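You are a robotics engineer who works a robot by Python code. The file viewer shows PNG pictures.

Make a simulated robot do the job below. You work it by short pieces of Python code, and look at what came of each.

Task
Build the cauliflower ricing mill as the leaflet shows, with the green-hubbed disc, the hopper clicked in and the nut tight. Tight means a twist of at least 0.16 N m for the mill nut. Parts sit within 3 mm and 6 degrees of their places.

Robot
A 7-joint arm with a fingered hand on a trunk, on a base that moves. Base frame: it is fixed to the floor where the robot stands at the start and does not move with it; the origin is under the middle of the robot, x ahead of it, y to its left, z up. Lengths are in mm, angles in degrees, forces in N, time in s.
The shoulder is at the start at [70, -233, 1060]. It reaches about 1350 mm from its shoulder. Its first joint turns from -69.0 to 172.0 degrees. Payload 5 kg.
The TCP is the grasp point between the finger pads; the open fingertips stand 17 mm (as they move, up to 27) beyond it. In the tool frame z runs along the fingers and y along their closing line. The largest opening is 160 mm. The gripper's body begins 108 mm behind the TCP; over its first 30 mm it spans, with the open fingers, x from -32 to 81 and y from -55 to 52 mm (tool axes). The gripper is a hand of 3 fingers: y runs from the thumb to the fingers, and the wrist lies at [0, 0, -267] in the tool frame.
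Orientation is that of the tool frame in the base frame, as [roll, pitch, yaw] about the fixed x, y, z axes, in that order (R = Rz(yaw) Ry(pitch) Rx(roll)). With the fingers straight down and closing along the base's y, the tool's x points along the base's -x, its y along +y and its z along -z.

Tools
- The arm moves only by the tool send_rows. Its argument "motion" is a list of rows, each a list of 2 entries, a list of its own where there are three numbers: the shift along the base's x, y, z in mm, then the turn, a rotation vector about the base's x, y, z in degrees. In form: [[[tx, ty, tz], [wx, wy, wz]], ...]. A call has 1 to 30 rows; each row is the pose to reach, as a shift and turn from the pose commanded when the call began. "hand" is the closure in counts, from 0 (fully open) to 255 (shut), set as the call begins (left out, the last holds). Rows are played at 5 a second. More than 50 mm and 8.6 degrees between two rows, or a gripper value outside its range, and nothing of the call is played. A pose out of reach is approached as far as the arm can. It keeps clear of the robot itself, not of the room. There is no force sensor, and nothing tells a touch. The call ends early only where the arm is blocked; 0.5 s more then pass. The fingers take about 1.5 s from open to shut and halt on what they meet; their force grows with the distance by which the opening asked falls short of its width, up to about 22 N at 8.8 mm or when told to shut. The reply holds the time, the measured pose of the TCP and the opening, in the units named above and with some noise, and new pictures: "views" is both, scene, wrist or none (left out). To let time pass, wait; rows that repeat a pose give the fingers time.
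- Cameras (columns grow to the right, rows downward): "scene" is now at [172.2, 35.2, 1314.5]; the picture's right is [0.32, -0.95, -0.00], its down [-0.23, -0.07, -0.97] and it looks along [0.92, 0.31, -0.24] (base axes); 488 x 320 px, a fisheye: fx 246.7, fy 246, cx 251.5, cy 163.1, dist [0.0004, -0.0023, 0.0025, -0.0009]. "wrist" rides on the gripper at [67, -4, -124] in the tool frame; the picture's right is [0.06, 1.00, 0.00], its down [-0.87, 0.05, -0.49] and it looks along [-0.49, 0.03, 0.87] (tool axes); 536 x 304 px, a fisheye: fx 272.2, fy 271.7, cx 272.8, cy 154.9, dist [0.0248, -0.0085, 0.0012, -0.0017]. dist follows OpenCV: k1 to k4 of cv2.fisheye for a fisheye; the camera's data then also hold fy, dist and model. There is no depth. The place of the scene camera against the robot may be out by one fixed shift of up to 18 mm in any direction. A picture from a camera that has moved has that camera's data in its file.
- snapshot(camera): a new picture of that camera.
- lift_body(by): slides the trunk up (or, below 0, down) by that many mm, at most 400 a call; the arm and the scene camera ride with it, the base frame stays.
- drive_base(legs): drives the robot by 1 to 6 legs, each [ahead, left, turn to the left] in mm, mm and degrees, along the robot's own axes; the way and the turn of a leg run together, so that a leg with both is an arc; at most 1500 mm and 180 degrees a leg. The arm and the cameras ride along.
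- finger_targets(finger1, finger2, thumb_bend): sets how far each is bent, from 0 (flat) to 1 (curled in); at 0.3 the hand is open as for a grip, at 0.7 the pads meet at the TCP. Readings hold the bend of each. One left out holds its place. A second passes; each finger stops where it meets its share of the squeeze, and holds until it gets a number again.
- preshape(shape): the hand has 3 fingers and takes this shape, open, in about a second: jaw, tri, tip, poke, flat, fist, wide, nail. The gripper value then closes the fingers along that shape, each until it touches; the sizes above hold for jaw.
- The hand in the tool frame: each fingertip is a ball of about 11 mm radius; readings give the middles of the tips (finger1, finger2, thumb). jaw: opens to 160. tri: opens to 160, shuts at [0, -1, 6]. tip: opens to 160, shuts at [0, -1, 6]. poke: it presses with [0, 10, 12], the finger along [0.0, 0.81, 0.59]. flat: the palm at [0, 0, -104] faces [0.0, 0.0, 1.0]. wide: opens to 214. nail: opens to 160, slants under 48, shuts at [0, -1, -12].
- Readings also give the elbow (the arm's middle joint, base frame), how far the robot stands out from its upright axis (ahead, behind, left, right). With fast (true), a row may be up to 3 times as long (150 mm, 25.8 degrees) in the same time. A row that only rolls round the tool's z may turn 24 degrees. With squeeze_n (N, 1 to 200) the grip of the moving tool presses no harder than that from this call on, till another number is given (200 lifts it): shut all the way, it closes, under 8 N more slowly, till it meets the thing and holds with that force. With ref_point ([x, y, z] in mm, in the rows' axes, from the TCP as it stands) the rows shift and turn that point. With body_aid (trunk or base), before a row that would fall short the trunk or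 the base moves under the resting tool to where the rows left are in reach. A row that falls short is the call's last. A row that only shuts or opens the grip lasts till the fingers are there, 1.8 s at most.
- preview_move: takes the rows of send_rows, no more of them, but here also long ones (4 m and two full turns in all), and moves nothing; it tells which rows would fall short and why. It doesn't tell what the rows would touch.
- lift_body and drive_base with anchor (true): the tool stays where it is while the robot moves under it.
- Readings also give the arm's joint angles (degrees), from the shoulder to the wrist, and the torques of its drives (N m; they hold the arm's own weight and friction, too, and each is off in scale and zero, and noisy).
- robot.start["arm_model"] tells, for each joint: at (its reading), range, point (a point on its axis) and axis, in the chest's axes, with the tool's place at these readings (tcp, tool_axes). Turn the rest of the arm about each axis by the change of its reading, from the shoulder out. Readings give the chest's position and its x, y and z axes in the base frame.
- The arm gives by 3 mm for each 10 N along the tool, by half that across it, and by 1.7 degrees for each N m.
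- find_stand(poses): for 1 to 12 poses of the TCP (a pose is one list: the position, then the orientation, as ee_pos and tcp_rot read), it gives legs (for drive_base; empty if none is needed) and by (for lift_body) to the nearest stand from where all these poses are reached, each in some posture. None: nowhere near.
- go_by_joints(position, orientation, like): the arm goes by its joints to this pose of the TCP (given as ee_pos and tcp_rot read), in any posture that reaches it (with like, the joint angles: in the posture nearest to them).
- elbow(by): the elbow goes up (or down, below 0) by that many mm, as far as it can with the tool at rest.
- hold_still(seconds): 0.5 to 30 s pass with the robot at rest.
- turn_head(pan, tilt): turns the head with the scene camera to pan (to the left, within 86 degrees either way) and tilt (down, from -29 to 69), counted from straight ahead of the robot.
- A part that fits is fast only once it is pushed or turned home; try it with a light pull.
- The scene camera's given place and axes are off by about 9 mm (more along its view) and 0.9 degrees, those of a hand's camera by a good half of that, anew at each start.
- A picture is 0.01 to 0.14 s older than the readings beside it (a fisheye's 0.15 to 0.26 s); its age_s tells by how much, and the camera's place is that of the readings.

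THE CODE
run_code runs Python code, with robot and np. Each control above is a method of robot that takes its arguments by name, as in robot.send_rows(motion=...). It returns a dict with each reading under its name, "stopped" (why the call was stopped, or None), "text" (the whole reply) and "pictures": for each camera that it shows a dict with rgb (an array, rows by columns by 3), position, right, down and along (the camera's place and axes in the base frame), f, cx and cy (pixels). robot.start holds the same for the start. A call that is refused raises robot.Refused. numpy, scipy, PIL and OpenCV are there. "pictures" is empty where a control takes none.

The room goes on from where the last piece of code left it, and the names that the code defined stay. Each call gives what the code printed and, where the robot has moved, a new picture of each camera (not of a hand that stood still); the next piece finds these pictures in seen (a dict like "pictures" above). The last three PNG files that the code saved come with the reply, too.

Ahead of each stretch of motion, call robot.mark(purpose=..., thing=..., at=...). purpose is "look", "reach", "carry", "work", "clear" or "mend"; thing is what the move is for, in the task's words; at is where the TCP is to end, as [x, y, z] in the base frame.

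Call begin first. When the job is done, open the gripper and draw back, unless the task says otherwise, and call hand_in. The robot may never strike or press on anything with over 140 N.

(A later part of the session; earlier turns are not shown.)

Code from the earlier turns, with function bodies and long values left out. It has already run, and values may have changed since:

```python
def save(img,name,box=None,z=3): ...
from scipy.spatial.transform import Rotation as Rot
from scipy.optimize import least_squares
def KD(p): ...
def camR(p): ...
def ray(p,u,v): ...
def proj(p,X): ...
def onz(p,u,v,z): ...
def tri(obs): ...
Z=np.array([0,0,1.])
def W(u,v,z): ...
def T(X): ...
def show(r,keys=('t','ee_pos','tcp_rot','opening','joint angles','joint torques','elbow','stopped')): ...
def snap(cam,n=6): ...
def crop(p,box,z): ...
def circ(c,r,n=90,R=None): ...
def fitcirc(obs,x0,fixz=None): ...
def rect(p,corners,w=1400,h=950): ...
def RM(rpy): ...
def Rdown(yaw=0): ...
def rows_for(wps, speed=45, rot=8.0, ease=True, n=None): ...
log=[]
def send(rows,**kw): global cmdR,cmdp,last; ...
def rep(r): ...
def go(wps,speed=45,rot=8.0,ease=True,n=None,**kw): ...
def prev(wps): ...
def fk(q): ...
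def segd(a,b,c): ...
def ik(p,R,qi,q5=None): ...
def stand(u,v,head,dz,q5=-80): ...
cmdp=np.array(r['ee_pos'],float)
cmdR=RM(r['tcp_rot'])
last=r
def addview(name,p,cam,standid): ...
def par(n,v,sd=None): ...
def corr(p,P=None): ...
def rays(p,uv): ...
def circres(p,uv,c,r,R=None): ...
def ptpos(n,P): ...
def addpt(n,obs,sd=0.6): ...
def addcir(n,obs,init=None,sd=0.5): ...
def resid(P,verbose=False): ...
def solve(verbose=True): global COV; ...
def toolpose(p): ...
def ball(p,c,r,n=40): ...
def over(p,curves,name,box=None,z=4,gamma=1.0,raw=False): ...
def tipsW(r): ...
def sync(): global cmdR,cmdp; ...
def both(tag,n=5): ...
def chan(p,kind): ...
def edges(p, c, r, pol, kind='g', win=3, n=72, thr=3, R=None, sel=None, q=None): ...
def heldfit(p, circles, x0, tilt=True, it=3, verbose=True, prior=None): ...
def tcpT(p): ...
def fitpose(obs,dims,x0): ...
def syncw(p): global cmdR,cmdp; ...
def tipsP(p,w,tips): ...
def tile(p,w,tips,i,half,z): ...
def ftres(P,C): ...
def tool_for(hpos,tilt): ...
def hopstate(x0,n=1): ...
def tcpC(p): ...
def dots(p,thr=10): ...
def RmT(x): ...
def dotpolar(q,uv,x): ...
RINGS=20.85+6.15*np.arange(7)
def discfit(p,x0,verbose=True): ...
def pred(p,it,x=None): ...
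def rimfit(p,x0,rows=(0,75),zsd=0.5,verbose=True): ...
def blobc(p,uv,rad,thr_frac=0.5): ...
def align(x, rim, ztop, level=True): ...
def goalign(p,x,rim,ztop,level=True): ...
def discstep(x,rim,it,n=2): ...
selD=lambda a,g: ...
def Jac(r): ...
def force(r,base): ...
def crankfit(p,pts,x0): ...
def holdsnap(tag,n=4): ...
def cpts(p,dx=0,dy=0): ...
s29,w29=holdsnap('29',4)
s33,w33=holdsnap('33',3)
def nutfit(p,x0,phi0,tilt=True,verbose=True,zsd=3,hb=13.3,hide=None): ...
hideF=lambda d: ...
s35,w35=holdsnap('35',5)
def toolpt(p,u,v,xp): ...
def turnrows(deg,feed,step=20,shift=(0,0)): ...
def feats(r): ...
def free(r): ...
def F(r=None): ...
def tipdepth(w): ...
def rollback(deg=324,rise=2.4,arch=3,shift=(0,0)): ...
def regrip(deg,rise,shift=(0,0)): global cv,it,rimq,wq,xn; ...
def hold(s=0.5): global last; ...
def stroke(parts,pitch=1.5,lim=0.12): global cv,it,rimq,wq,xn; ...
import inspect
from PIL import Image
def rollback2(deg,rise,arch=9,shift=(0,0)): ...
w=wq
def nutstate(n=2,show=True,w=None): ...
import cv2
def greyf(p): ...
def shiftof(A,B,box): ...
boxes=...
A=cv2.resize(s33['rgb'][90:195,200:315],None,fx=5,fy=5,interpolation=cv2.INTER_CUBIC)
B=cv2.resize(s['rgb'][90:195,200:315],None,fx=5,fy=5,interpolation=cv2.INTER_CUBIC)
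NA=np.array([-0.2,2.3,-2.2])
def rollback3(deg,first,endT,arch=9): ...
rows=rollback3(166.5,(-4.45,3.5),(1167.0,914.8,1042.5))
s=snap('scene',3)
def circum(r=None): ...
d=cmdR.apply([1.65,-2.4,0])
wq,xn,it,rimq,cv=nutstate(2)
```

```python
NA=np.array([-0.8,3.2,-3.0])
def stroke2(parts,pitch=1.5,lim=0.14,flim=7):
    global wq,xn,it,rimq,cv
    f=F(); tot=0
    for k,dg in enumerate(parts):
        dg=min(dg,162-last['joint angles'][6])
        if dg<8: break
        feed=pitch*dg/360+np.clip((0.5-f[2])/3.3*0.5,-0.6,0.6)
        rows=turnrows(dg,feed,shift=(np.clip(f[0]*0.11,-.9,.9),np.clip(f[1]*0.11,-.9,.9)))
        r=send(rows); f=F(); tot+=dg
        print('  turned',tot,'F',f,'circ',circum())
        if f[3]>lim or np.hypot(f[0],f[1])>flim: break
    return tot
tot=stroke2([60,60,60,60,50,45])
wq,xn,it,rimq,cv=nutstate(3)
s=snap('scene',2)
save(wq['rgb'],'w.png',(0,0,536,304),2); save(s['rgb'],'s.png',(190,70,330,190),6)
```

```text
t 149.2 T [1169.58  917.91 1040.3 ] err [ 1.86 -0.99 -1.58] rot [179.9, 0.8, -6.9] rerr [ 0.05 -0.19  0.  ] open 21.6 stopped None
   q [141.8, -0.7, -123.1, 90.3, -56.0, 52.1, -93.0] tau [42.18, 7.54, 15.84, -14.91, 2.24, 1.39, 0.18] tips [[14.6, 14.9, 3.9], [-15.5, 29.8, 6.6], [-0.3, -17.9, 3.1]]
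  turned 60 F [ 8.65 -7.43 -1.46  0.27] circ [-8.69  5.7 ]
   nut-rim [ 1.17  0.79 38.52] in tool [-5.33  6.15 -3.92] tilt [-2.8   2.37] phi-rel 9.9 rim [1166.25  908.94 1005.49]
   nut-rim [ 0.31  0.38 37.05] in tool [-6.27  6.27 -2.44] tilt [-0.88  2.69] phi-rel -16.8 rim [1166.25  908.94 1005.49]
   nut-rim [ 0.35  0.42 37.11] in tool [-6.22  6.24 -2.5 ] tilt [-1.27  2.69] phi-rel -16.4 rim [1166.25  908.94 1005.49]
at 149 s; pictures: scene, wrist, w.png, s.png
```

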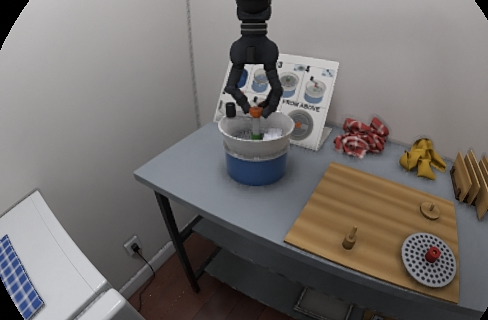

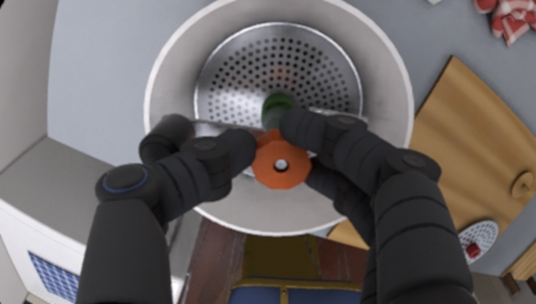

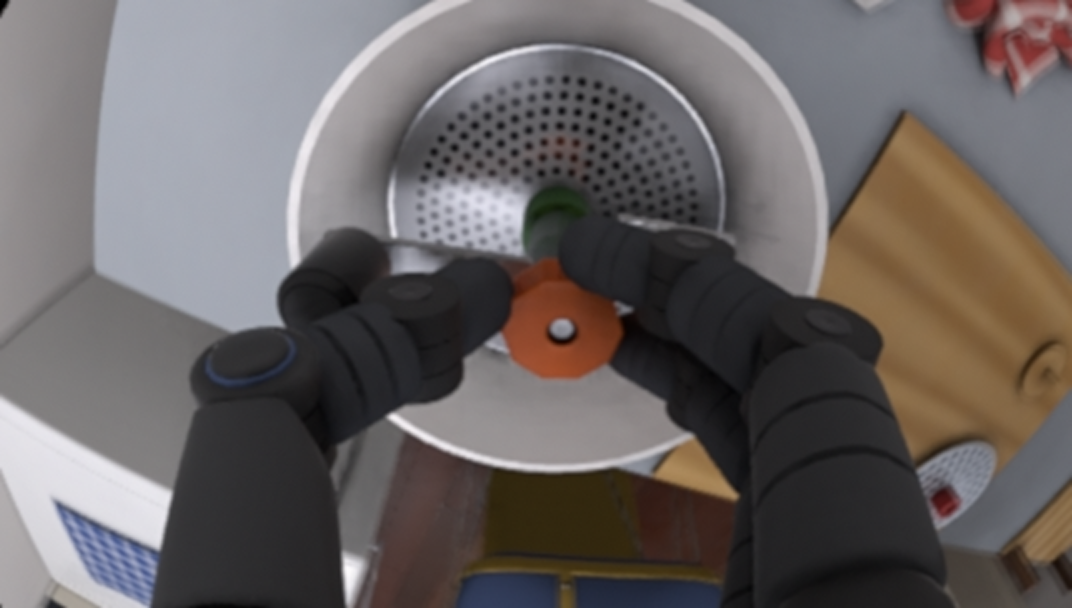

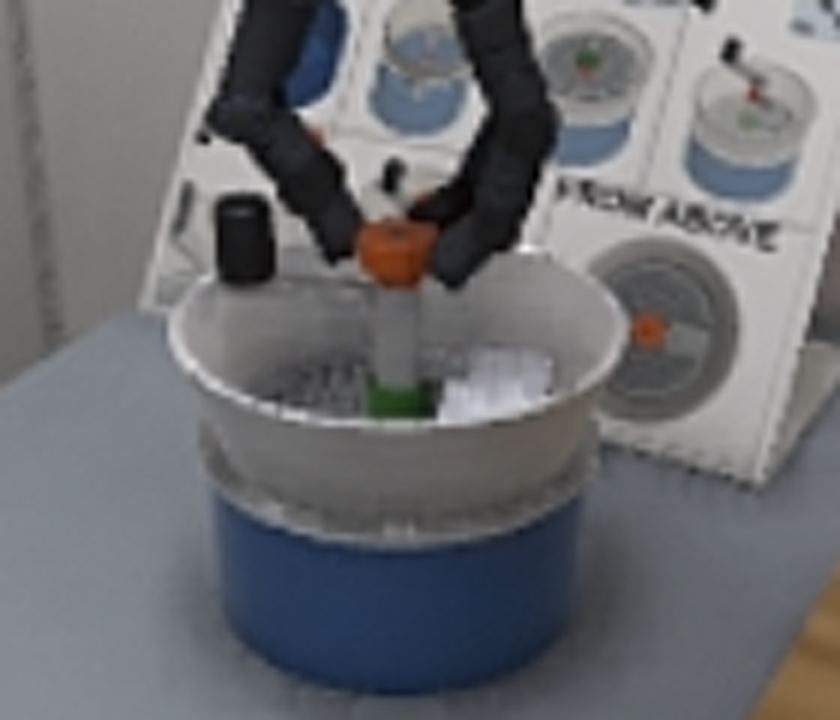

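```python
fs=[]
for i in range(2):
    hold(0.5); fs.append(F()); print(F(), last['joint torques'], T(np.array(last['ee_pos'])), last['fingertips'])
wq,xn,it,rimq,cv=nutstate(4); wA=wq
s=snap('scene',4); sA=s
print({n:shiftof(s35,s,b) for n,b in boxes.items()})
save(wq['rgb'],'w.png',(130,0,430,250),4)
A=cv2.resize(s35['rgb'][90:195,200:315],None,fx=5,fy=5,interpolation=cv2.INTER_CUBIC); B=cv2.resize(s['rgb'][90:195,200:315],None,fx=5,fy=5,interpolation=cv2.INTER_CUBIC)
Image.fromarray(np.hstack([A,B])).save('c.png')
print([ (round(r['t'],1), r['joint torques'][6]) for r in log[-40:]])
```

```text
[ 8.73 -7.91 -1.05  0.23] [41.38, 7.36, 15.77, -15.01, 2.38, 1.4, 0.14] [1169.49  917.87 1040.3 ] [[14.9, 15.7, 5.4], [-15.1, 30.7, 8.4], [0.2, -17.2, 3.4]]
[ 8.39 -8.66 -0.34  0.24] [40.82, 7.37, 16.05, -14.94, 2.53, 1.25, 0.15] [1169.45  917.96 1040.3 ] [[14.9, 15.7, 5.4], [-15.1, 30.7, 8.4], [0.2, -17.2, 3.4]]
   nut-rim [ 1.11  0.62 38.14] in tool [-5.83  7.24 -3.08] tilt [-1.21  2.42] phi-rel 13.6 rim [1164.6   906.76 1006.24]
   nut-rim [ 0.67  0.41 37.46] in tool [-6.3   7.29 -2.39] tilt [-0.61  2.58] phi-rel -17.5 rim [1164.6   906.76 1006.24]
   nut-rim [ 0.67  0.41 37.44] in tool [-6.3   7.29 -2.37] tilt [-0.6   2.65] phi-rel -17.7 rim [1164.6   906.76 1006.24]
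{'foot': array([0.43, 3.1 ], dtype=float32), 'rimL': array([-0.03,  2.5 ], dtype=float32), 'rimR': array([1.43, 1.25], dtype=float32), 'corner': array([-0.16,  0.4 ], dtype=float32), 'leaf': array([-0.39, -0.02], dtype=float32), 'board': array([-0.51,  0.27], dtype=float32), 'cloth': array([-0.25, -0.05], dtype=float32), 'peg': array([-0.48,  0.19], dtype=float32)}
[(86.9, -0.07), (88.2, -0.08), (91.5, -0.11), (92.6, -0.13), (93.9, -0.09), (94.6, -0.05), (95.3, -0.09), (96.1, -0.04), (96.5, -0.08), (98.1, -0.05), (99.7, -0.16), (101.5, -0.12), (105.7, 0.03), (106.8, -0.05), (108.5, -0.04), (110.0, -0.07), (111.4, -0.09), (115.8, -0.08), (116.9, -0.12), (118.5, -0.11), (120.1, 0.0), (121.5, -0.26), (122.0, -0.15), (122.6, -0.14), (127.0, -0.07), (128.1, -0.12), (129.7, -0.11), (131.4, -0.14), (133.6, -0.07), (138.1, -0.06), (139.9, -0.08), (141.4, -0.27), (142.6, 0.07), (143.1, 0.11), (146.0, -0.06), (146.6, -0.11), (148.1, -0.17), (149.2, 0.18), (149.8, 0.14), (150.3, 0.15)]
at 150 s; pictures: scene, wrist, w.png, c.png
```

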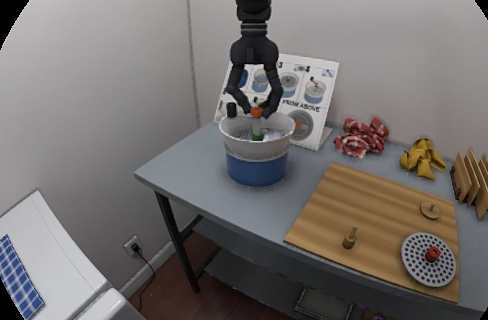

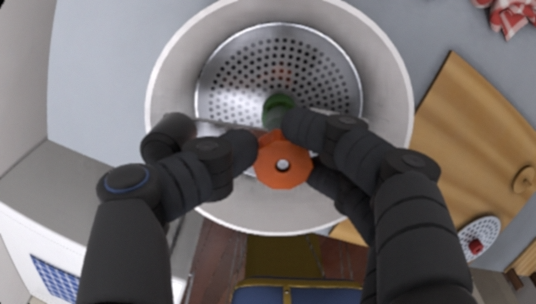

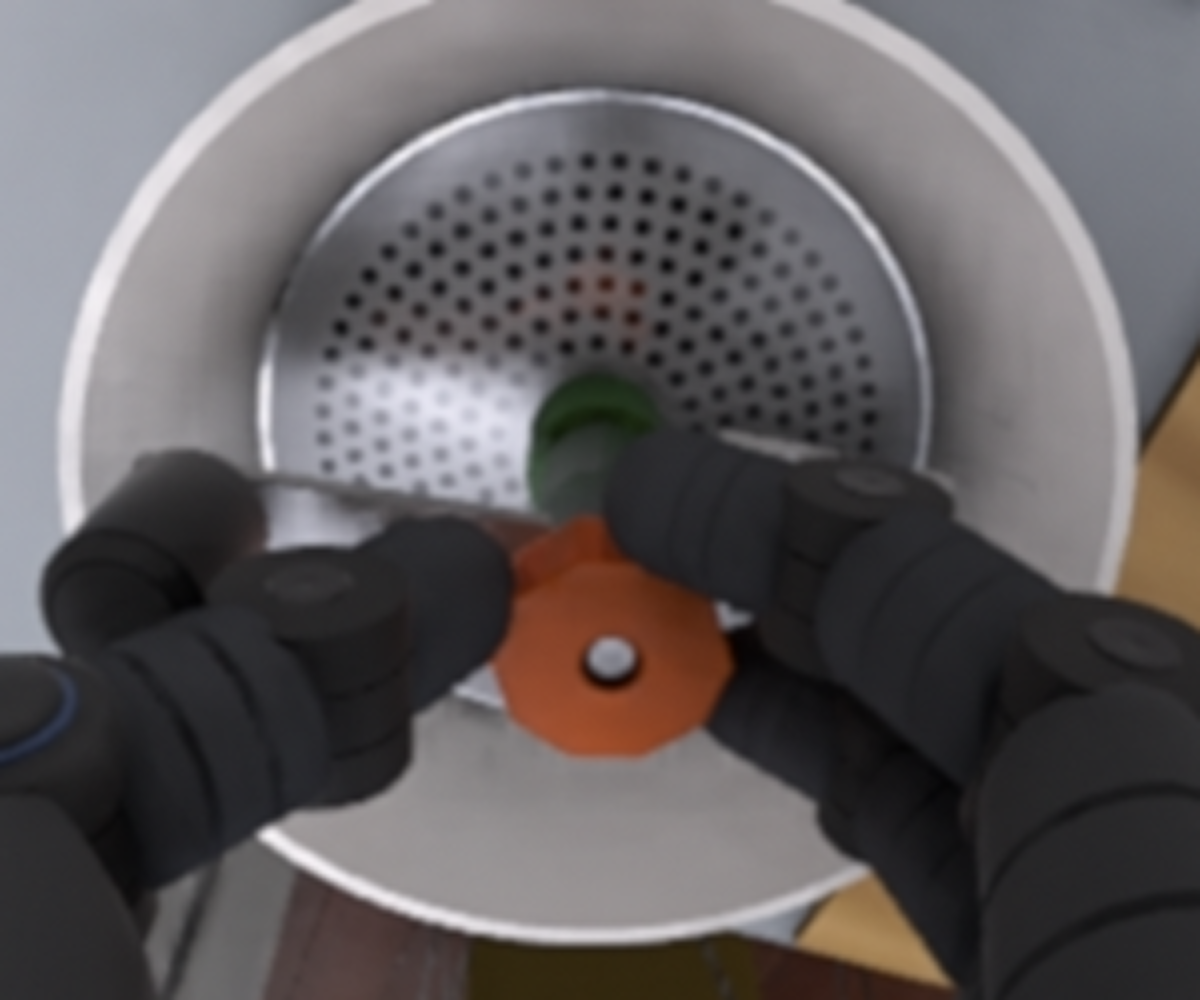

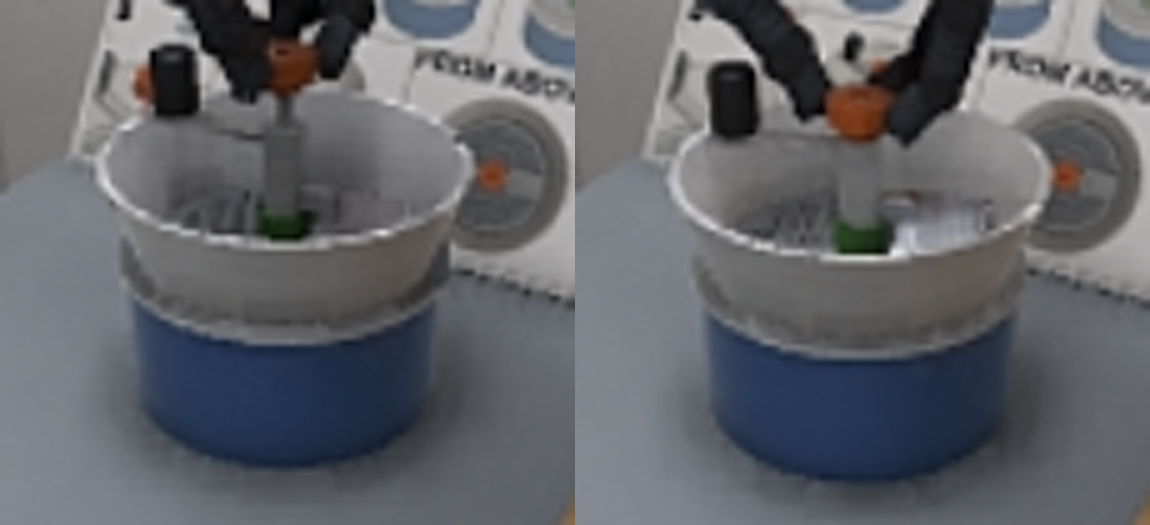

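```python
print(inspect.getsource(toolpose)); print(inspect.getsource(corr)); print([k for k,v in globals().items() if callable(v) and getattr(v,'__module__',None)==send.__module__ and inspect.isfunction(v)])
q=corr(wA); a,Rt=toolpose(wA)
def ray_tool(uv):
    # ray in tool frame via numerical inversion of proj
    f=lambda p: proj(q,a+Rt@np.array([p[0],p[1],0.]))[0]-np.array(uv)
    p=least_squares(f,[0,0]).x; o=Rt.T@(q['position']-a); return o,np.array([p[0],p[1],0.])-o
def knobang(uv,nut_tool,yaw,zrel):
    o,d=ray_tool(uv); z=nut_tool[2]-zrel; P=o+d*(z-o[2])/d[2]; v=P-np.array(nut_tool)
    return np.hypot(v[0],v[1]), yaw+26-np.degrees(np.arctan2(v[1],v[0]))
print('before stroke5',knobang((223.5,41.5),(-2.55,2.81,-1.96),66.5,4.5))
print('after stroke5',knobang((198.5,43.5),(1.45,-0.17,-1.5),53.1,5))
print('after close',knobang((202.5,48.5),(-0.8,3.44,-3.0),52.7,5))
print('now',knobang((130+120/4,590/4),(-6.3,7.3,-2.4),-6.9,5))
ang=np.radians(np.arange(90,125,5)); 
cur=[circ(W(rimq[0]+68*np.cos(t),rimq[1]+68*np.sin(t),rimq[2]+42.5),11,24) for t in np.radians([100,110,120])]
over(wA,cur,'w.png',(130,90,260,200),8,gamma=0.6)
```

```text
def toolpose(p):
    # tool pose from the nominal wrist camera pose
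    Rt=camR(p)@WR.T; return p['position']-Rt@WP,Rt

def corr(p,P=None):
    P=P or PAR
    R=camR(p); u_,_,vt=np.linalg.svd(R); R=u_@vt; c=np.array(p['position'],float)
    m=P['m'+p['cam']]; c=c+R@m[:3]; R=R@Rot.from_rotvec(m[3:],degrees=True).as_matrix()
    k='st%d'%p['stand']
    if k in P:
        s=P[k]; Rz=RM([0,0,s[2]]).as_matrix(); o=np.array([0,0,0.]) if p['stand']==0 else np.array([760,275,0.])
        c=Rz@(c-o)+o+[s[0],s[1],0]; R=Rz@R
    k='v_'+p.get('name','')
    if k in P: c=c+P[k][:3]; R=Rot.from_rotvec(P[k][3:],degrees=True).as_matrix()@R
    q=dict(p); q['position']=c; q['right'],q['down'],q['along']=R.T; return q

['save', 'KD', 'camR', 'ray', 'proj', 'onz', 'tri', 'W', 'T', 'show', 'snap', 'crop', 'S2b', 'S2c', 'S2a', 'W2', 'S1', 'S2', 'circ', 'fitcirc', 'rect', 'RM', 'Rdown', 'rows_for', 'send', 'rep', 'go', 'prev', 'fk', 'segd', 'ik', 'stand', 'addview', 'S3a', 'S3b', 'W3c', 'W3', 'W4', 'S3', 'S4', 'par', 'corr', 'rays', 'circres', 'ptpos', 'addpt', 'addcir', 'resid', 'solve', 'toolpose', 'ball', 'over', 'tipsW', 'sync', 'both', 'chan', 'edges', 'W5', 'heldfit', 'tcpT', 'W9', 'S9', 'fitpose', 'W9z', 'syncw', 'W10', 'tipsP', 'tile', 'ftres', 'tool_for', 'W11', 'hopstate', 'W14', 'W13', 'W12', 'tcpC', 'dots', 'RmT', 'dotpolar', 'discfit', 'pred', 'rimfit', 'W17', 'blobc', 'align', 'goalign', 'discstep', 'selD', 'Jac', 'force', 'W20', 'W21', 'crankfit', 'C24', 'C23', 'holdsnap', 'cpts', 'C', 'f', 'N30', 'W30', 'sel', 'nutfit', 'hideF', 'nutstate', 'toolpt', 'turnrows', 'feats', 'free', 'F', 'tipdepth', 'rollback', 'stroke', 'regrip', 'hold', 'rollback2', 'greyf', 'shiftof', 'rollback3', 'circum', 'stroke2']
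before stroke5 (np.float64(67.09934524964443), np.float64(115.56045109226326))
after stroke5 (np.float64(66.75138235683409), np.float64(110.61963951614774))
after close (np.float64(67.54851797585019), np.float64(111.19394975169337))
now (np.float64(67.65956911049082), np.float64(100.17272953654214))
at 150 s; pictures: w.png
```

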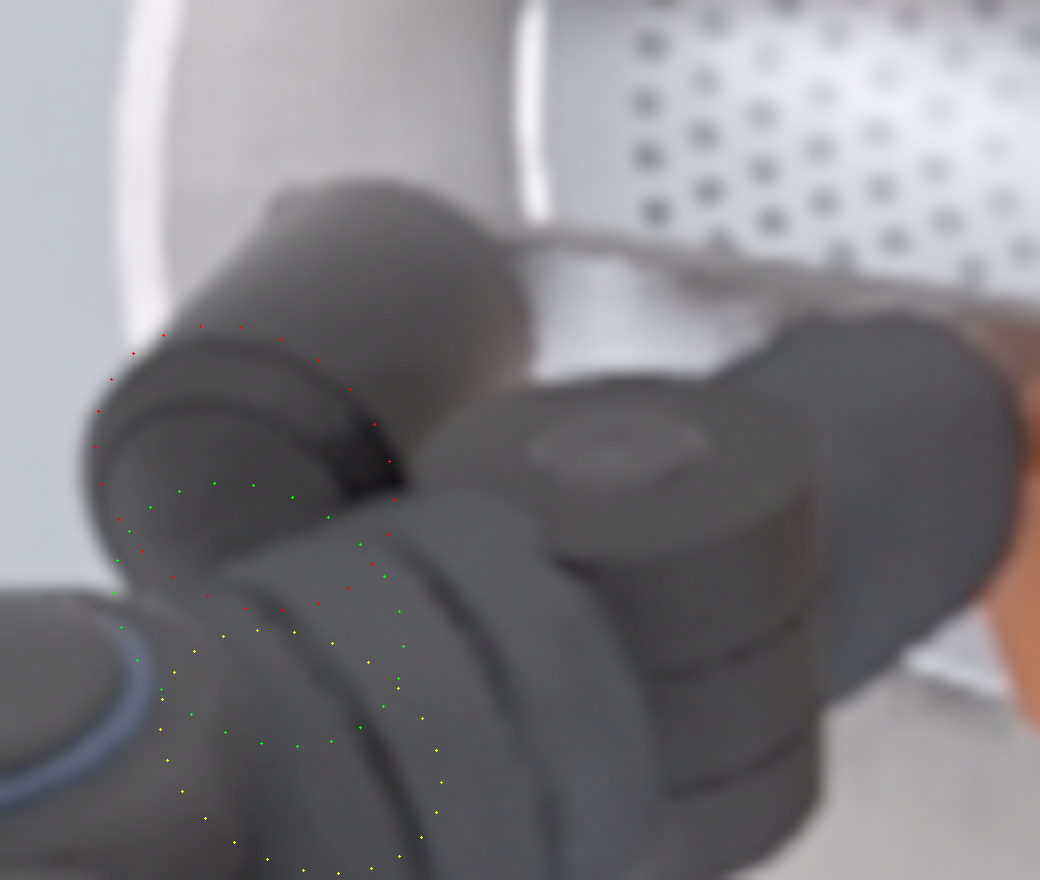

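```python
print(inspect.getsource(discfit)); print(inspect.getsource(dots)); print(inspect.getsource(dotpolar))
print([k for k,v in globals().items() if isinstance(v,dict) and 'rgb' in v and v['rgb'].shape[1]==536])
save(sA['rgb'],'s.png',(215,85,295,135),12)
```

```text
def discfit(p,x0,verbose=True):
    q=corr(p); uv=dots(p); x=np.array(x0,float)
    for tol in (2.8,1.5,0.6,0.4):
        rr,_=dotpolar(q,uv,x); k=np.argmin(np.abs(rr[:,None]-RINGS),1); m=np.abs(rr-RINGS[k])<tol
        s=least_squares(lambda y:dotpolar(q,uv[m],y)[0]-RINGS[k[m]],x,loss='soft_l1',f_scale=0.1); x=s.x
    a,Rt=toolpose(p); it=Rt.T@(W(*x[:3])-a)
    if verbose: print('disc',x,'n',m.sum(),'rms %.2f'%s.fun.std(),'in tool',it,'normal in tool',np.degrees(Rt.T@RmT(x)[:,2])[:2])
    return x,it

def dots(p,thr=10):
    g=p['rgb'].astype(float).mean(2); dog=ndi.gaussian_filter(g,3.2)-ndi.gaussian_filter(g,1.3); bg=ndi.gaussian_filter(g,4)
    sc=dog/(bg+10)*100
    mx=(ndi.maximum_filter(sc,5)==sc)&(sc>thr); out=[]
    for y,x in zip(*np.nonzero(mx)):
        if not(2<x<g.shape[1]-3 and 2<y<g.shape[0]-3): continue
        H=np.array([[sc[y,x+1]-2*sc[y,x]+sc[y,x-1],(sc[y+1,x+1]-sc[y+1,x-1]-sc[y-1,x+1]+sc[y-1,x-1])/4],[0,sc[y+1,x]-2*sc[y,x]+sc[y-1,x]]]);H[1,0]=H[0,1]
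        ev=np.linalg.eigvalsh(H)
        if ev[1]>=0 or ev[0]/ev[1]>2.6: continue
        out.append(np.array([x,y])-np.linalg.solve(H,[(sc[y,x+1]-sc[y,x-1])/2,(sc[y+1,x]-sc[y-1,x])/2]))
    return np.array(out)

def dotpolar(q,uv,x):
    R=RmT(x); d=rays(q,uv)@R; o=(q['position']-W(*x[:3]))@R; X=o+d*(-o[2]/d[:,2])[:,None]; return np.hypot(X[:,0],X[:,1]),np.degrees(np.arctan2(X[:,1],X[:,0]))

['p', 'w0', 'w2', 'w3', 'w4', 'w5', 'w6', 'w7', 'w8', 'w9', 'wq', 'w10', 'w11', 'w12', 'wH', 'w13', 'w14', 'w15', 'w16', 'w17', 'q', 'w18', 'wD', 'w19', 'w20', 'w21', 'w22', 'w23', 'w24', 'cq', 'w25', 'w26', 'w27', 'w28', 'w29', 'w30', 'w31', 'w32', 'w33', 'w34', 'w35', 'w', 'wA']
at 150 s; pictures: s.png
```

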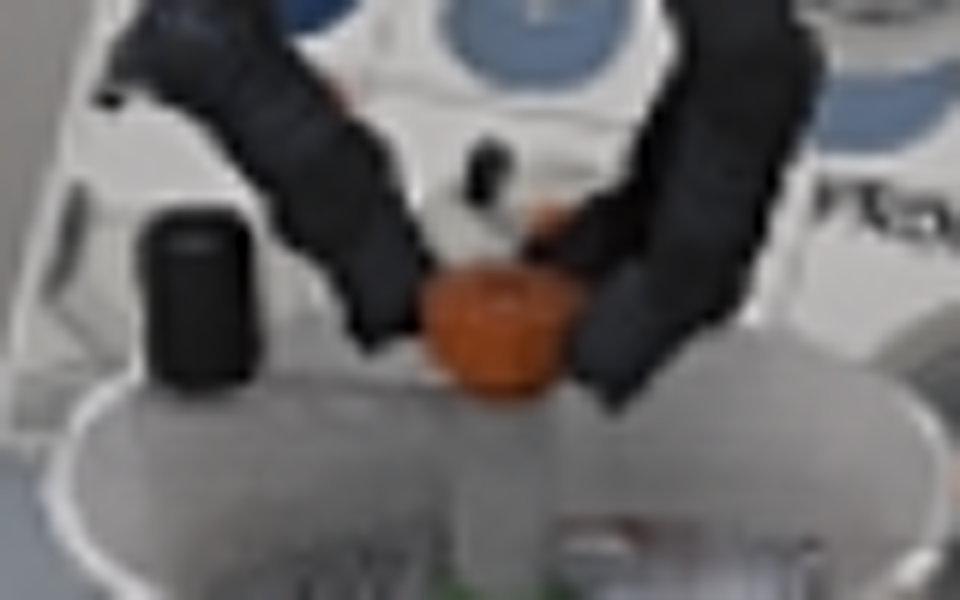

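```python
print(RINGS)
def discang(p,c):
    p=dict(p); p.update(cam='w',stand=2); q=corr(p); uv=dots(p,7)
    best=None
    for z in np.arange(925,975,4.):
        x=np.array([c[0],c[1],z,0,0]); rr,an=dotpolar(q,uv,x); k=np.argmin(np.abs(rr[:,None]-RINGS),1); sc=np.sum(np.abs(rr-RINGS[k])<0.7)
        if best is None or sc>best[0]: best=(sc,x)
    x,it_=discfit(p,best[1],False); rr,an=dotpolar(q,uv,x); k=np.argmin(np.abs(rr[:,None]-RINGS),1); m=np.abs(rr-RINGS[k])<0.6
    out=[]
    for j in range(len(RINGS)):
        aa=np.radians(an[m&(k==j)])
        if len(aa)<4: out.append(None); continue
        n0=2*np.pi*RINGS[j]/6.5; ns=np.arange(max(6,int(n0*0.7)),int(n0*1.4)); z_=np.array([np.exp(1j*n*aa).mean() for n in ns]); i=np.argmax(np.abs(z_)); out.append((int(ns[i]),round(abs(z_[i]),2),round(np.degrees(np.angle(z_[i]))/ns[i],2),len(aa)))
    return x,m.sum(),out,(an[m],k[m])
DA={}
for nm,p_,c in (('w29',w29,(1175,913)),('w35',w35,(1175,913)),('w(5th)',w,(1169.3,916.5)),('wA',wA,rimq)):
    try:
        x,n,out,dd=discang(p_,c); DA[nm]=dd; print(nm,x,n,out)
    except Exception as e: print(nm,e)
```

```text
[20.85 27.   33.15 39.3  45.45 51.6  57.75]
w29 [1175.57  912.2   956.23   -0.09   -0.04] 201 [(21, np.float64(0.81), np.float64(-7.26), 11), (27, np.float64(0.99), np.float64(-5.17), 15), (33, np.float64(0.99), np.float64(-4.03), 21), (40, np.float64(0.99), np.float64(-1.55), 31), (46, np.float64(0.99), np.float64(-1.17), 36), (52, np.float64(0.99), np.float64(-0.88), 42), (58, np.float64(0.99), np.float64(-0.64), 45)]
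w35 [1174.38  913.8   956.36    0.57    0.12] 137 [(21, np.float64(0.99), np.float64(-7.0), 10), (27, np.float64(0.99), np.float64(-5.17), 14), (33, np.float64(0.99), np.float64(-4.0), 19), (40, np.float64(0.99), np.float64(-1.53), 24), (46, np.float64(0.99), np.float64(-1.1), 24), (52, np.float64(0.94), np.float64(-0.88), 25), (58, np.float64(0.99), np.float64(-0.52), 21)]
w(5th) [1169.74  916.02  957.3    -0.77   -0.2 ] 113 [(21, np.float64(0.98), np.float64(5.01), 5), (27, np.float64(0.87), np.float64(2.73), 11), (33, np.float64(0.99), np.float64(1.75), 12), (40, np.float64(0.9), np.float64(2.23), 16), (46, np.float64(0.97), np.float64(1.53), 19), (52, np.float64(0.91), np.float64(0.96), 24), (58, np.float64(0.99), np.float64(0.44), 26)]
wA [1165.58  907.03  957.04    0.11   -0.4 ] 133 [(21, np.float64(0.99), np.float64(-3.37), 8), (27, np.float64(0.99), np.float64(-5.3), 12), (33, np.float64(0.99), np.float64(4.36), 14), (40, np.float64(0.98), np.float64(2.98), 19), (46, np.float64(0.98), np.float64(1.1), 24), (52, np.float64(1.0), np.float64(-0.41), 25), (58, np.float64(0.99), np.float64(-1.58), 31)]
at 150 s; pictures: none, as the robot has not moved
```

```python
NS=np.array([21,27,33,40,46,52,58])
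ph0=np.array([-7.1,-5.17,-4.0,-1.54,-1.13,-0.88,-0.58])
for nm in DA:
    an,k=DA[nm]; ds=np.arange(-180,180,.1); sc=np.array([np.cos(np.radians(NS[k]*(an-ph0[k]-d))).mean() for d in ds]); i=np.argsort(-sc)
    print(nm,round(ds[i[0]],1),round(sc[i[0]],2),[ (round(ds[j],1),round(sc[j],2)) for j in i if abs(ds[j]-ds[i[0]])>3][:1])
```

```text
w29 -0.0 0.98 [(np.float64(117.8), np.float64(0.83))]
w35 -0.0 0.98 [(np.float64(-55.0), np.float64(0.79))]
w(5th) -5.2 0.94 [(np.float64(112.7), np.float64(0.79))]
wA -13.4 0.99 [(np.float64(104.4), np.float64(0.82))]
at 150 s; pictures: none, as the robot has not moved
```

```python
NA=np.array([0.3,2.3,-2.2])
f=W(-3.0,-8.0,0); deg=-54; c=cmdR.apply(NA); endT=(1166.5,909.9,1042.9); dz=endT[2]-T(cmdp)[2]; arch=7
Rz=Rot.from_rotvec([0,0,deg],degrees=True); res=W(*endT)-cmdp-(f+c-Rz.apply(c)); res[2]=0; print(T(cmdp),T(res))
rows=[[list(map(float,f+Z*4)),[0,0,0]],[list(map(float,f+Z*(dz+arch))),[0,0,0]]]
for i in range(1,4):
    t=i/3; Rz=Rot.from_rotvec([0,0,deg*t],degrees=True); d=f+c-Rz.apply(c)+Z*(dz+arch)+res*t; rows.append([list(map(float,d)),[0,0,float(deg*t)]])
rows.append([list(map(float,d-Z*arch)),rows[-1][1]])
robot.mark(purpose='work',thing='mill nut',at=[float(x) for x in cmdp+np.array(rows[-1][0])])
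r=send(rows,hand=215)
hold(0.5); print(F(),T(np.array(last['ee_pos'])))
wq,xn,it,rimq,cv=nutstate(4); wB=wq
x,n,out,dd=discang(wB,rimq)
def drot(dd):
    an,k=dd; ds=np.arange(-60,30,.1); sc=np.array([np.cos(np.radians(NS[k]*(an-ph0[k]-d))).mean() for d in ds]); return round(ds[np.argmax(sc)],1),round(sc.max(),2)
print('disc',x,drot(dd))
s=snap('scene',3)
save(wq['rgb'],'w.png',(0,0,536,304),2); save(s['rgb'],'s.png',(190,70,330,190),6)
```

```text
[1167.73  918.9  1041.88] [-0.34 -1.01  0.  ]
t 152.1 T [1164.95  910.75 1041.5 ] err [-1.55  0.85 -1.4 ] rot [-180.0, 1.2, -60.9] rerr [ 0.19  0.12 -0.  ] open 32.8 stopped None
   q [135.8, 3.3, -113.6, 90.1, -68.5, 46.3, -44.0] tau [42.41, 8.6, 11.64, -14.42, 0.4, -0.49, -0.13] tips [[14.7, 29.8, 8.0], [-14.2, 27.3, 6.3], [0.6, -27.9, 4.4]]
[-1.32 -2.25  1.17 -0.02] [1164.95  910.53 1041.4 ]
   nut-rim [ 0.62 -0.19 37.19] in tool [ 6.05  6.07 -0.27] tilt [2.27 2.32] phi-rel -2.6 rim [1167.01  902.16 1005.63]
   nut-rim [ 0.91 -0.36 37.82] in tool [ 6.37  6.04 -0.91] tilt [2.3  2.28] phi-rel 14.9 rim [1167.01  902.16 1005.63]
   nut-rim [ 0.62 -0.19 37.16] in tool [ 6.05  6.06 -0.24] tilt [2.2  2.48] phi-rel -2.5 rim [1167.01  902.16 1005.63]
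disc [1168.    901.89  956.66   -0.1    -0.18] (np.float64(-17.5), np.float64(0.98))
at 153 s; pictures: scene, wrist, w.png, s.png
```

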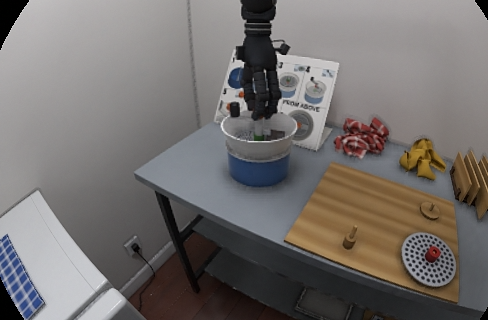

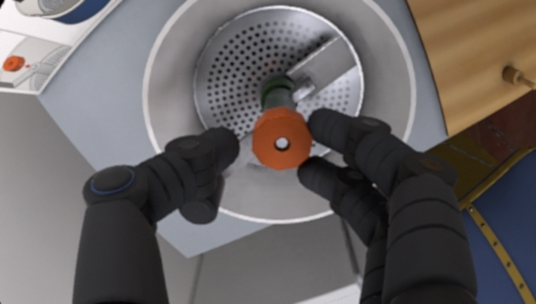

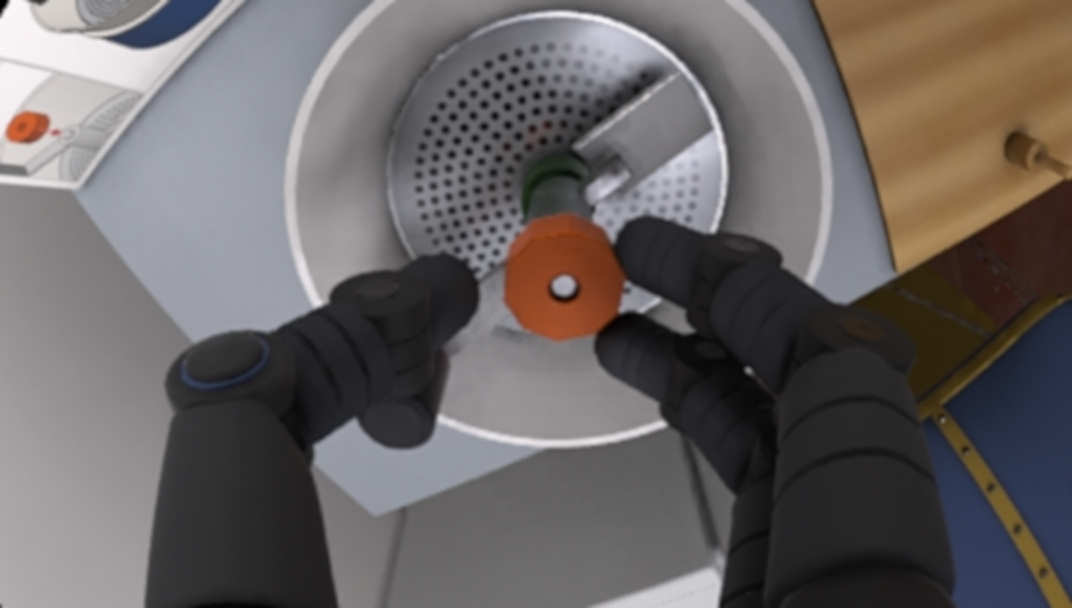

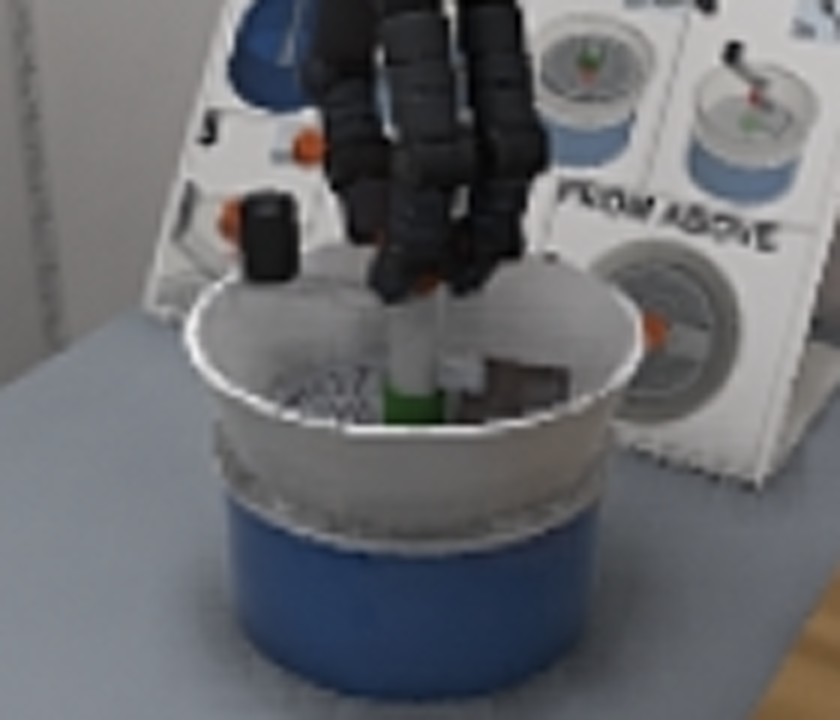

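```python
d=cmdR.apply([5.0,3.3,0]); d[2]=-1.0
robot.mark(purpose='work',thing='mill nut',at=[float(x) for x in cmdp+d])
r=send([[list(map(float,d)),[0,0,0]]])
hold(0.5); F0=F(); print(F0)
wq,xn,it,rimq,cv=nutstate(3)
```

```text
t 153.2 T [1168.49  906.92 1040.5 ] err [-0.22  2.59 -1.4 ] rot [-179.9, 1.2, -60.9] rerr [ 0.27  0.06 -0.  ] open 32.3 stopped None
   q [135.8, 3.8, -113.8, 90.4, -68.5, 46.1, -44.2] tau [42.39, 8.31, 12.6, -14.2, 0.45, -0.52, -0.12] tips [[15.0, 25.1, 6.6], [-14.2, 27.3, 6.3], [0.6, -27.9, 4.4]]
[ 0.04 -1.38 -0.19 -0.03]
   nut-rim [ 0.56 -0.24 37.22] in tool [ 0.77  4.12 -1.38] tilt [2.56 2.78] phi-rel -3.4 rim [1166.67  901.56 1006.44]
   nut-rim [ 0.86 -0.44 37.87] in tool [ 1.11  4.11 -2.03] tilt [2.75 2.42] phi-rel -17.0 rim [1166.67  901.56 1006.44]
   nut-rim [ 0.57 -0.25 37.25] in tool [ 0.78  4.12 -1.4 ] tilt [2.47 2.74] phi-rel -3.4 rim [1166.67  901.56 1006.44]
at 154 s; pictures: scene, wrist
```

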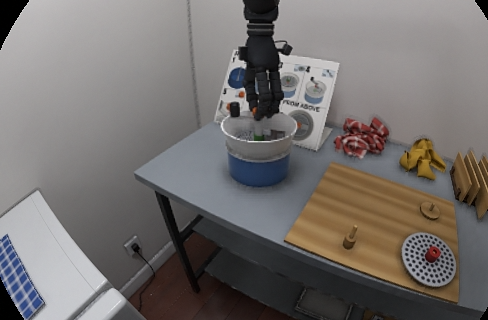

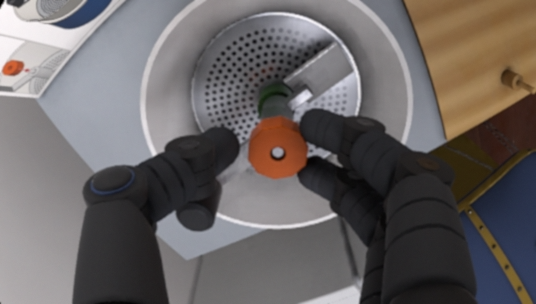

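```python
robot.mark(purpose='work',thing='mill nut',at=[float(x) for x in cmdp])
def st2(tag=''):
    global wq,xn,it,rimq,cv
    f=F(); wq,xn,it,rimq,cv=nutstate(3,show=False); x,n,out,dd=discang(wq,rimq); a,Rt=toolpose(wq)
    Ft=cmdR.inv().apply(W(f[0],f[1],0)); Mn=f[3]+(it[0]*Ft[1]-it[1]*Ft[0])/1000
    print(tag,'F',f,'Ftool',Ft[:2],'M_nut %.2f'%Mn,'tau7',last['joint torques'][6],'in tool',it,'nut ang %.1f'%(xn[5]%36),'h %.2f'%(xn[2]-rimq[2]),'disc',drot(dd),'rim',rimq[:2],'yaw',last['tcp_rot'][2])
    return f,Mn
d=cmdR.apply([0,0.7,0]); d[2]=0
r=send([[list(map(float,d)),[0,0,0]]],hand=255)
f,M=st2('closed')
NA=np.array([it[0],it[1],-2.0])
r=send(turnrows(3,0)); hold(0.5); f,M=st2('+3')
```

```text
t 155.2 T [1168.39  905.76 1040.2 ] err [ 0.08  2.   -1.7 ] rot [-179.9, 1.3, -60.7] rerr [0.33 0.14 0.2 ] open 25.2 stopped None
   q [135.8, 3.8, -113.7, 90.5, -68.5, 46.1, -44.3] tau [43.92, 8.79, 12.57, -14.55, 0.15, -0.2, -0.02] tips [[14.8, 23.9, 5.6], [-14.8, 22.9, 6.0], [0.9, -22.0, 4.0]]
closed F [ 0.44 -0.73 -1.5   0.08] Ftool [0.78 0.34] M_nut 0.07 tau7 -0.02 in tool [ 1.23  3.49 -1.67] nut ang 33.7 h 37.12 disc (np.float64(-17.4), np.float64(0.98)) rim [1166.51  902.  ] yaw -60.7
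t 155.8 T [1168.61  905.53 1040.2 ] err [ 0.11  1.83 -1.7 ] rot [179.9, 1.5, -63.9] rerr [0.3  0.41 0.  ] open 24.9 stopped None
   q [135.4, 4.0, -113.3, 90.4, -69.1, 45.9, -41.5] tau [43.0, 9.89, 12.28, -13.89, -0.26, -0.05, -0.02] tips [[15.4, 22.7, 5.9], [-14.8, 22.9, 6.0], [0.9, -22.0, 4.0]]
+3 F [0.96 0.76 0.12 0.16] Ftool [ 0.29 -1.18] M_nut 0.15 tau7 0.06 in tool [ 1.18  3.44 -1.87] nut ang 32.9 h 37.30 disc (np.float64(-17.4), np.float64(0.97)) rim [1168.13  902.14] yaw -63.9
at 156 s; pictures: scene, wrist
```

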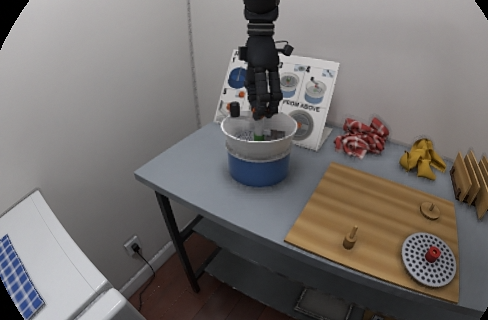

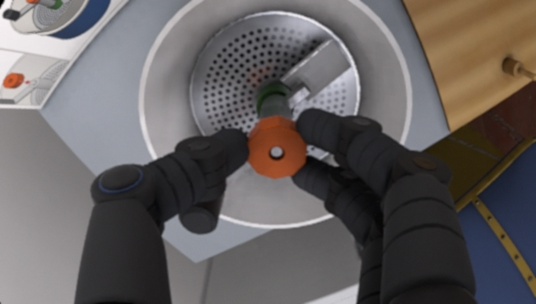

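```python
for k in range(4):
    r=send(turnrows(3,0)); hold(0.5); f,M=st2('+%d'%(6+3*k))
    if M>0.29 or np.hypot(f[0],f[1])>6.5: break
```

```text
t 156.7 T [1168.75  905.48 1040.3 ] err [ 0.06  1.85 -1.6 ] rot [179.6, 1.0, -66.4] rerr [-0.23  0.21  0.51] open 24.7 stopped None
   q [135.3, 3.8, -113.1, 90.2, -69.9, 45.8, -39.3] tau [43.58, 11.03, 12.04, -13.73, -0.68, -0.25, 0.13] tips [[15.4, 22.7, 5.9], [-14.8, 22.9, 6.0], [0.9, -22.0, 4.0]]
+6 F [ 0.09  2.11 -1.83  0.21] Ftool [-1.31 -1.65] M_nut 0.21 tau7 0.12 in tool [ 1.3   3.38 -1.75] nut ang 33.7 h 37.43 disc (np.float64(-17.5), np.float64(0.98)) rim [1167.08  902.45] yaw -66.3
t 157.9 T [1167.75  904.33 1040.2 ] err [-1.11  0.77 -1.7 ] rot [179.6, 1.1, -69.5] rerr [-0.15  0.29  0.41] open 24.5 stopped None
   q [135.0, 3.9, -112.6, 90.1, -70.5, 45.5, -36.5] tau [42.41, 8.29, 12.1, -13.05, -0.27, 0.24, 0.11] tips [[15.4, 22.7, 5.9], [-14.8, 22.9, 6.0], [0.9, -22.0, 4.0]]
+9 F [1.9  0.08 0.59 0.17] Ftool [ 1.31 -1.37] M_nut 0.16 tau7 0.07 in tool [ 0.64  3.31 -1.54] nut ang 34.4 h 36.96 disc (np.float64(-17.5), np.float64(0.95)) rim [1166.66  902.36] yaw -69.5
t 159.0 T [1168.38  904.19 1040.1 ] err [-0.66  0.71 -1.8 ] rot [179.8, 1.1, -72.6] rerr [-0.    0.15  0.3 ] open 24.4 stopped None
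   q [134.6, 4.0, -112.1, 90.0, -71.0, 45.0, -33.4] tau [42.45, 6.82, 13.76, -13.7, 1.22, -0.39, 0.1] tips [[15.4, 22.7, 5.9], [-14.8, 22.9, 6.0], [0.4, -21.1, 4.5]]
+12 F [ 0.89 -5.08  1.08  0.18] Ftool [4.32 2.82] M_nut 0.16 tau7 0.08 in tool [ 0.33  3.58 -1.33] nut ang 34.5 h 36.68 disc (np.float64(-17.5), np.float64(0.99)) rim [1167.57  902.18] yaw -72.7
t 159.9 T [1168.24  904.24 1040.3 ] err [-0.96  0.85 -1.6 ] rot [179.6, 1.1, -75.3] rerr [-0.12  0.31  0.61] open 24.1 stopped None
   q [134.8, 4.1, -112.3, 90.1, -70.8, 45.2, -30.7] tau [43.39, 7.8, 14.23, -13.72, 0.92, 0.26, 0.12] tips [[15.4, 22.7, 5.9], [-14.8, 22.9, 6.0], [0.4, -21.1, 4.5]]
+15 F [ 2.29 -2.96 -0.72  0.25] Ftool [3.74 0.16] M_nut 0.24 tau7 0.16 in tool [ 0.64  3.63 -1.53] nut ang 33.3 h 37.03 disc (np.float64(-17.4), np.float64(0.98)) rim [1166.39  901.09] yaw -75.4
at 160 s; pictures: scene, wrist
```

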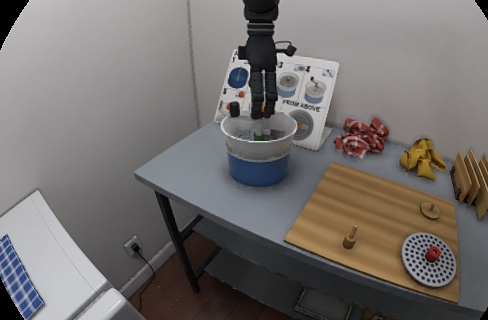

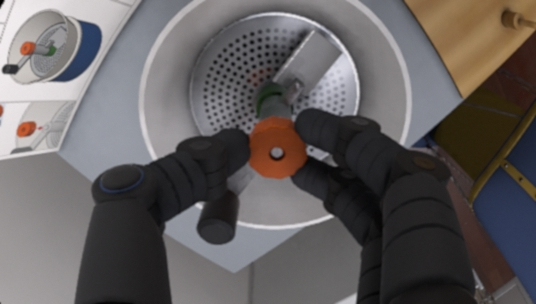

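```python
NA=np.array([0.6,3.5,-2.0])
r=send(turnrows(7,0)); print('at once',F(),r['joint torques'][6])
f,M=st2('+22')
hold(0.5); f,M=st2('+22 held')
```

```text
t 161.0 T [1169.39  902.57 1040.4 ] err [-0.14 -0.52 -1.5 ] rot [179.9, 1.1, -82.4] rerr [0.08 0.07 0.5 ] open 23.5 stopped None
   q [135.8, 4.0, -113.6, 90.8, -68.5, 45.6, -22.6] tau [42.76, 7.96, 14.17, -13.75, 0.51, 0.37, 0.19] tips [[15.2, 22.0, 5.2], [-14.8, 22.9, 6.0], [0.4, -21.1, 4.5]]
at once [ 2.95 -2.03 -0.88  0.29] 0.19
+22 F [ 2.95 -2.03 -0.88  0.29] Ftool [ 3.31 -1.36] M_nut 0.27 tau7 0.19 in tool [ 0.28  3.42 -1.23] nut ang 32.4 h 36.91 disc (np.float64(-18.7), np.float64(0.97)) rim [1167.33  902.07] yaw -82.4
+22 held F [ 1.24 -3.73 -1.36  0.3 ] Ftool [3.8 1. ] M_nut 0.28 tau7 0.2 in tool [ 0.17  3.54 -1.17] nut ang 33.2 h 36.85 disc (np.float64(-17.4), np.float64(0.96)) rim [1166.82  902.37] yaw -82.4
at 162 s; pictures: scene, wrist
```

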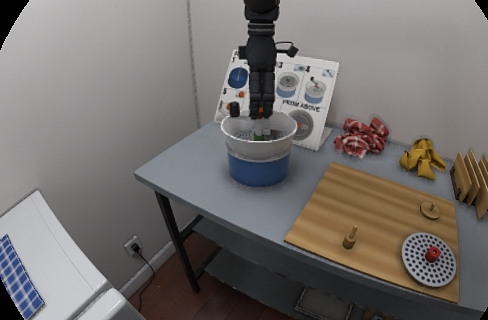

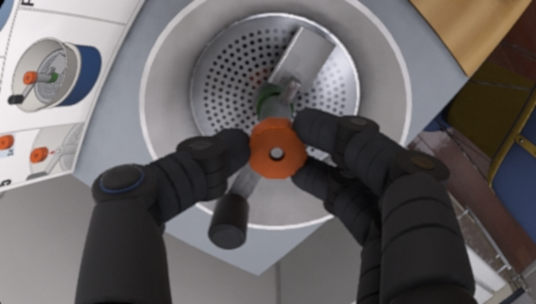

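```python
c0=T(cmdp)
wps=[(W(c0[0],c0[1],c0[2]+55),None),(W(1110,810,1165),None)]
rows=[[[0,0,0],[0,0,0]],[[0,0,3],[0,0,0]]]+[[list(map(float,p-cmdp)),[0,0,0]] for p in (W(c0[0],c0[1],c0[2]+18),W(c0[0],c0[1],c0[2]+48),W(c0[0]-8,c0[1]-14,c0[2]+80),W(c0[0]-26,c0[1]-44,c0[2]+104),W(c0[0]-46,c0[1]-76,c0[2]+118),W(1110,810,1165))]
pv=robot.preview_move(motion=rows); print(pv['text'][:300])
if 'every row is in reach' in pv['text']:
    robot.mark(purpose='clear',thing='mill nut',at=[float(x) for x in W(1110,810,1165)])
    r=send(rows,hand=180)
    hold(0.5)
    sE=snap('scene',6); wE=snap('wrist',6)
    save(sE['rgb'],'s.png',(190,70,330,200),7); save(wE['rgb'],'w.png',(0,0,536,304),2)
```

```text
every row is in reach
fingertips at the last pose, as now bent (base frame): [[1333.0, 227.0, 1158.0], [1328.0, 256.0, 1157.0], [1374.0, 247.0, 1159.0]]
t 165.2 T [1108.13  808.5  1165.1 ] err [-1.87 -1.5   0.1 ] rot [179.9, 1.2, -82.9] rerr [0.16 0.12 0.  ] open 63.2 stopped None
   q [149.4, 11.4, -114.4, 98.6, -69.8, 56.0, -23.3] tau [32.71, 5.53, 9.84, -15.77, -0.02, -0.32, -0.15] tips [[15.3, 42.1, 5.9], [-15.1, 41.1, 5.9], [0.5, -43.5, 4.4]]
at 166 s; pictures: scene, wrist, s.png, w.png
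```

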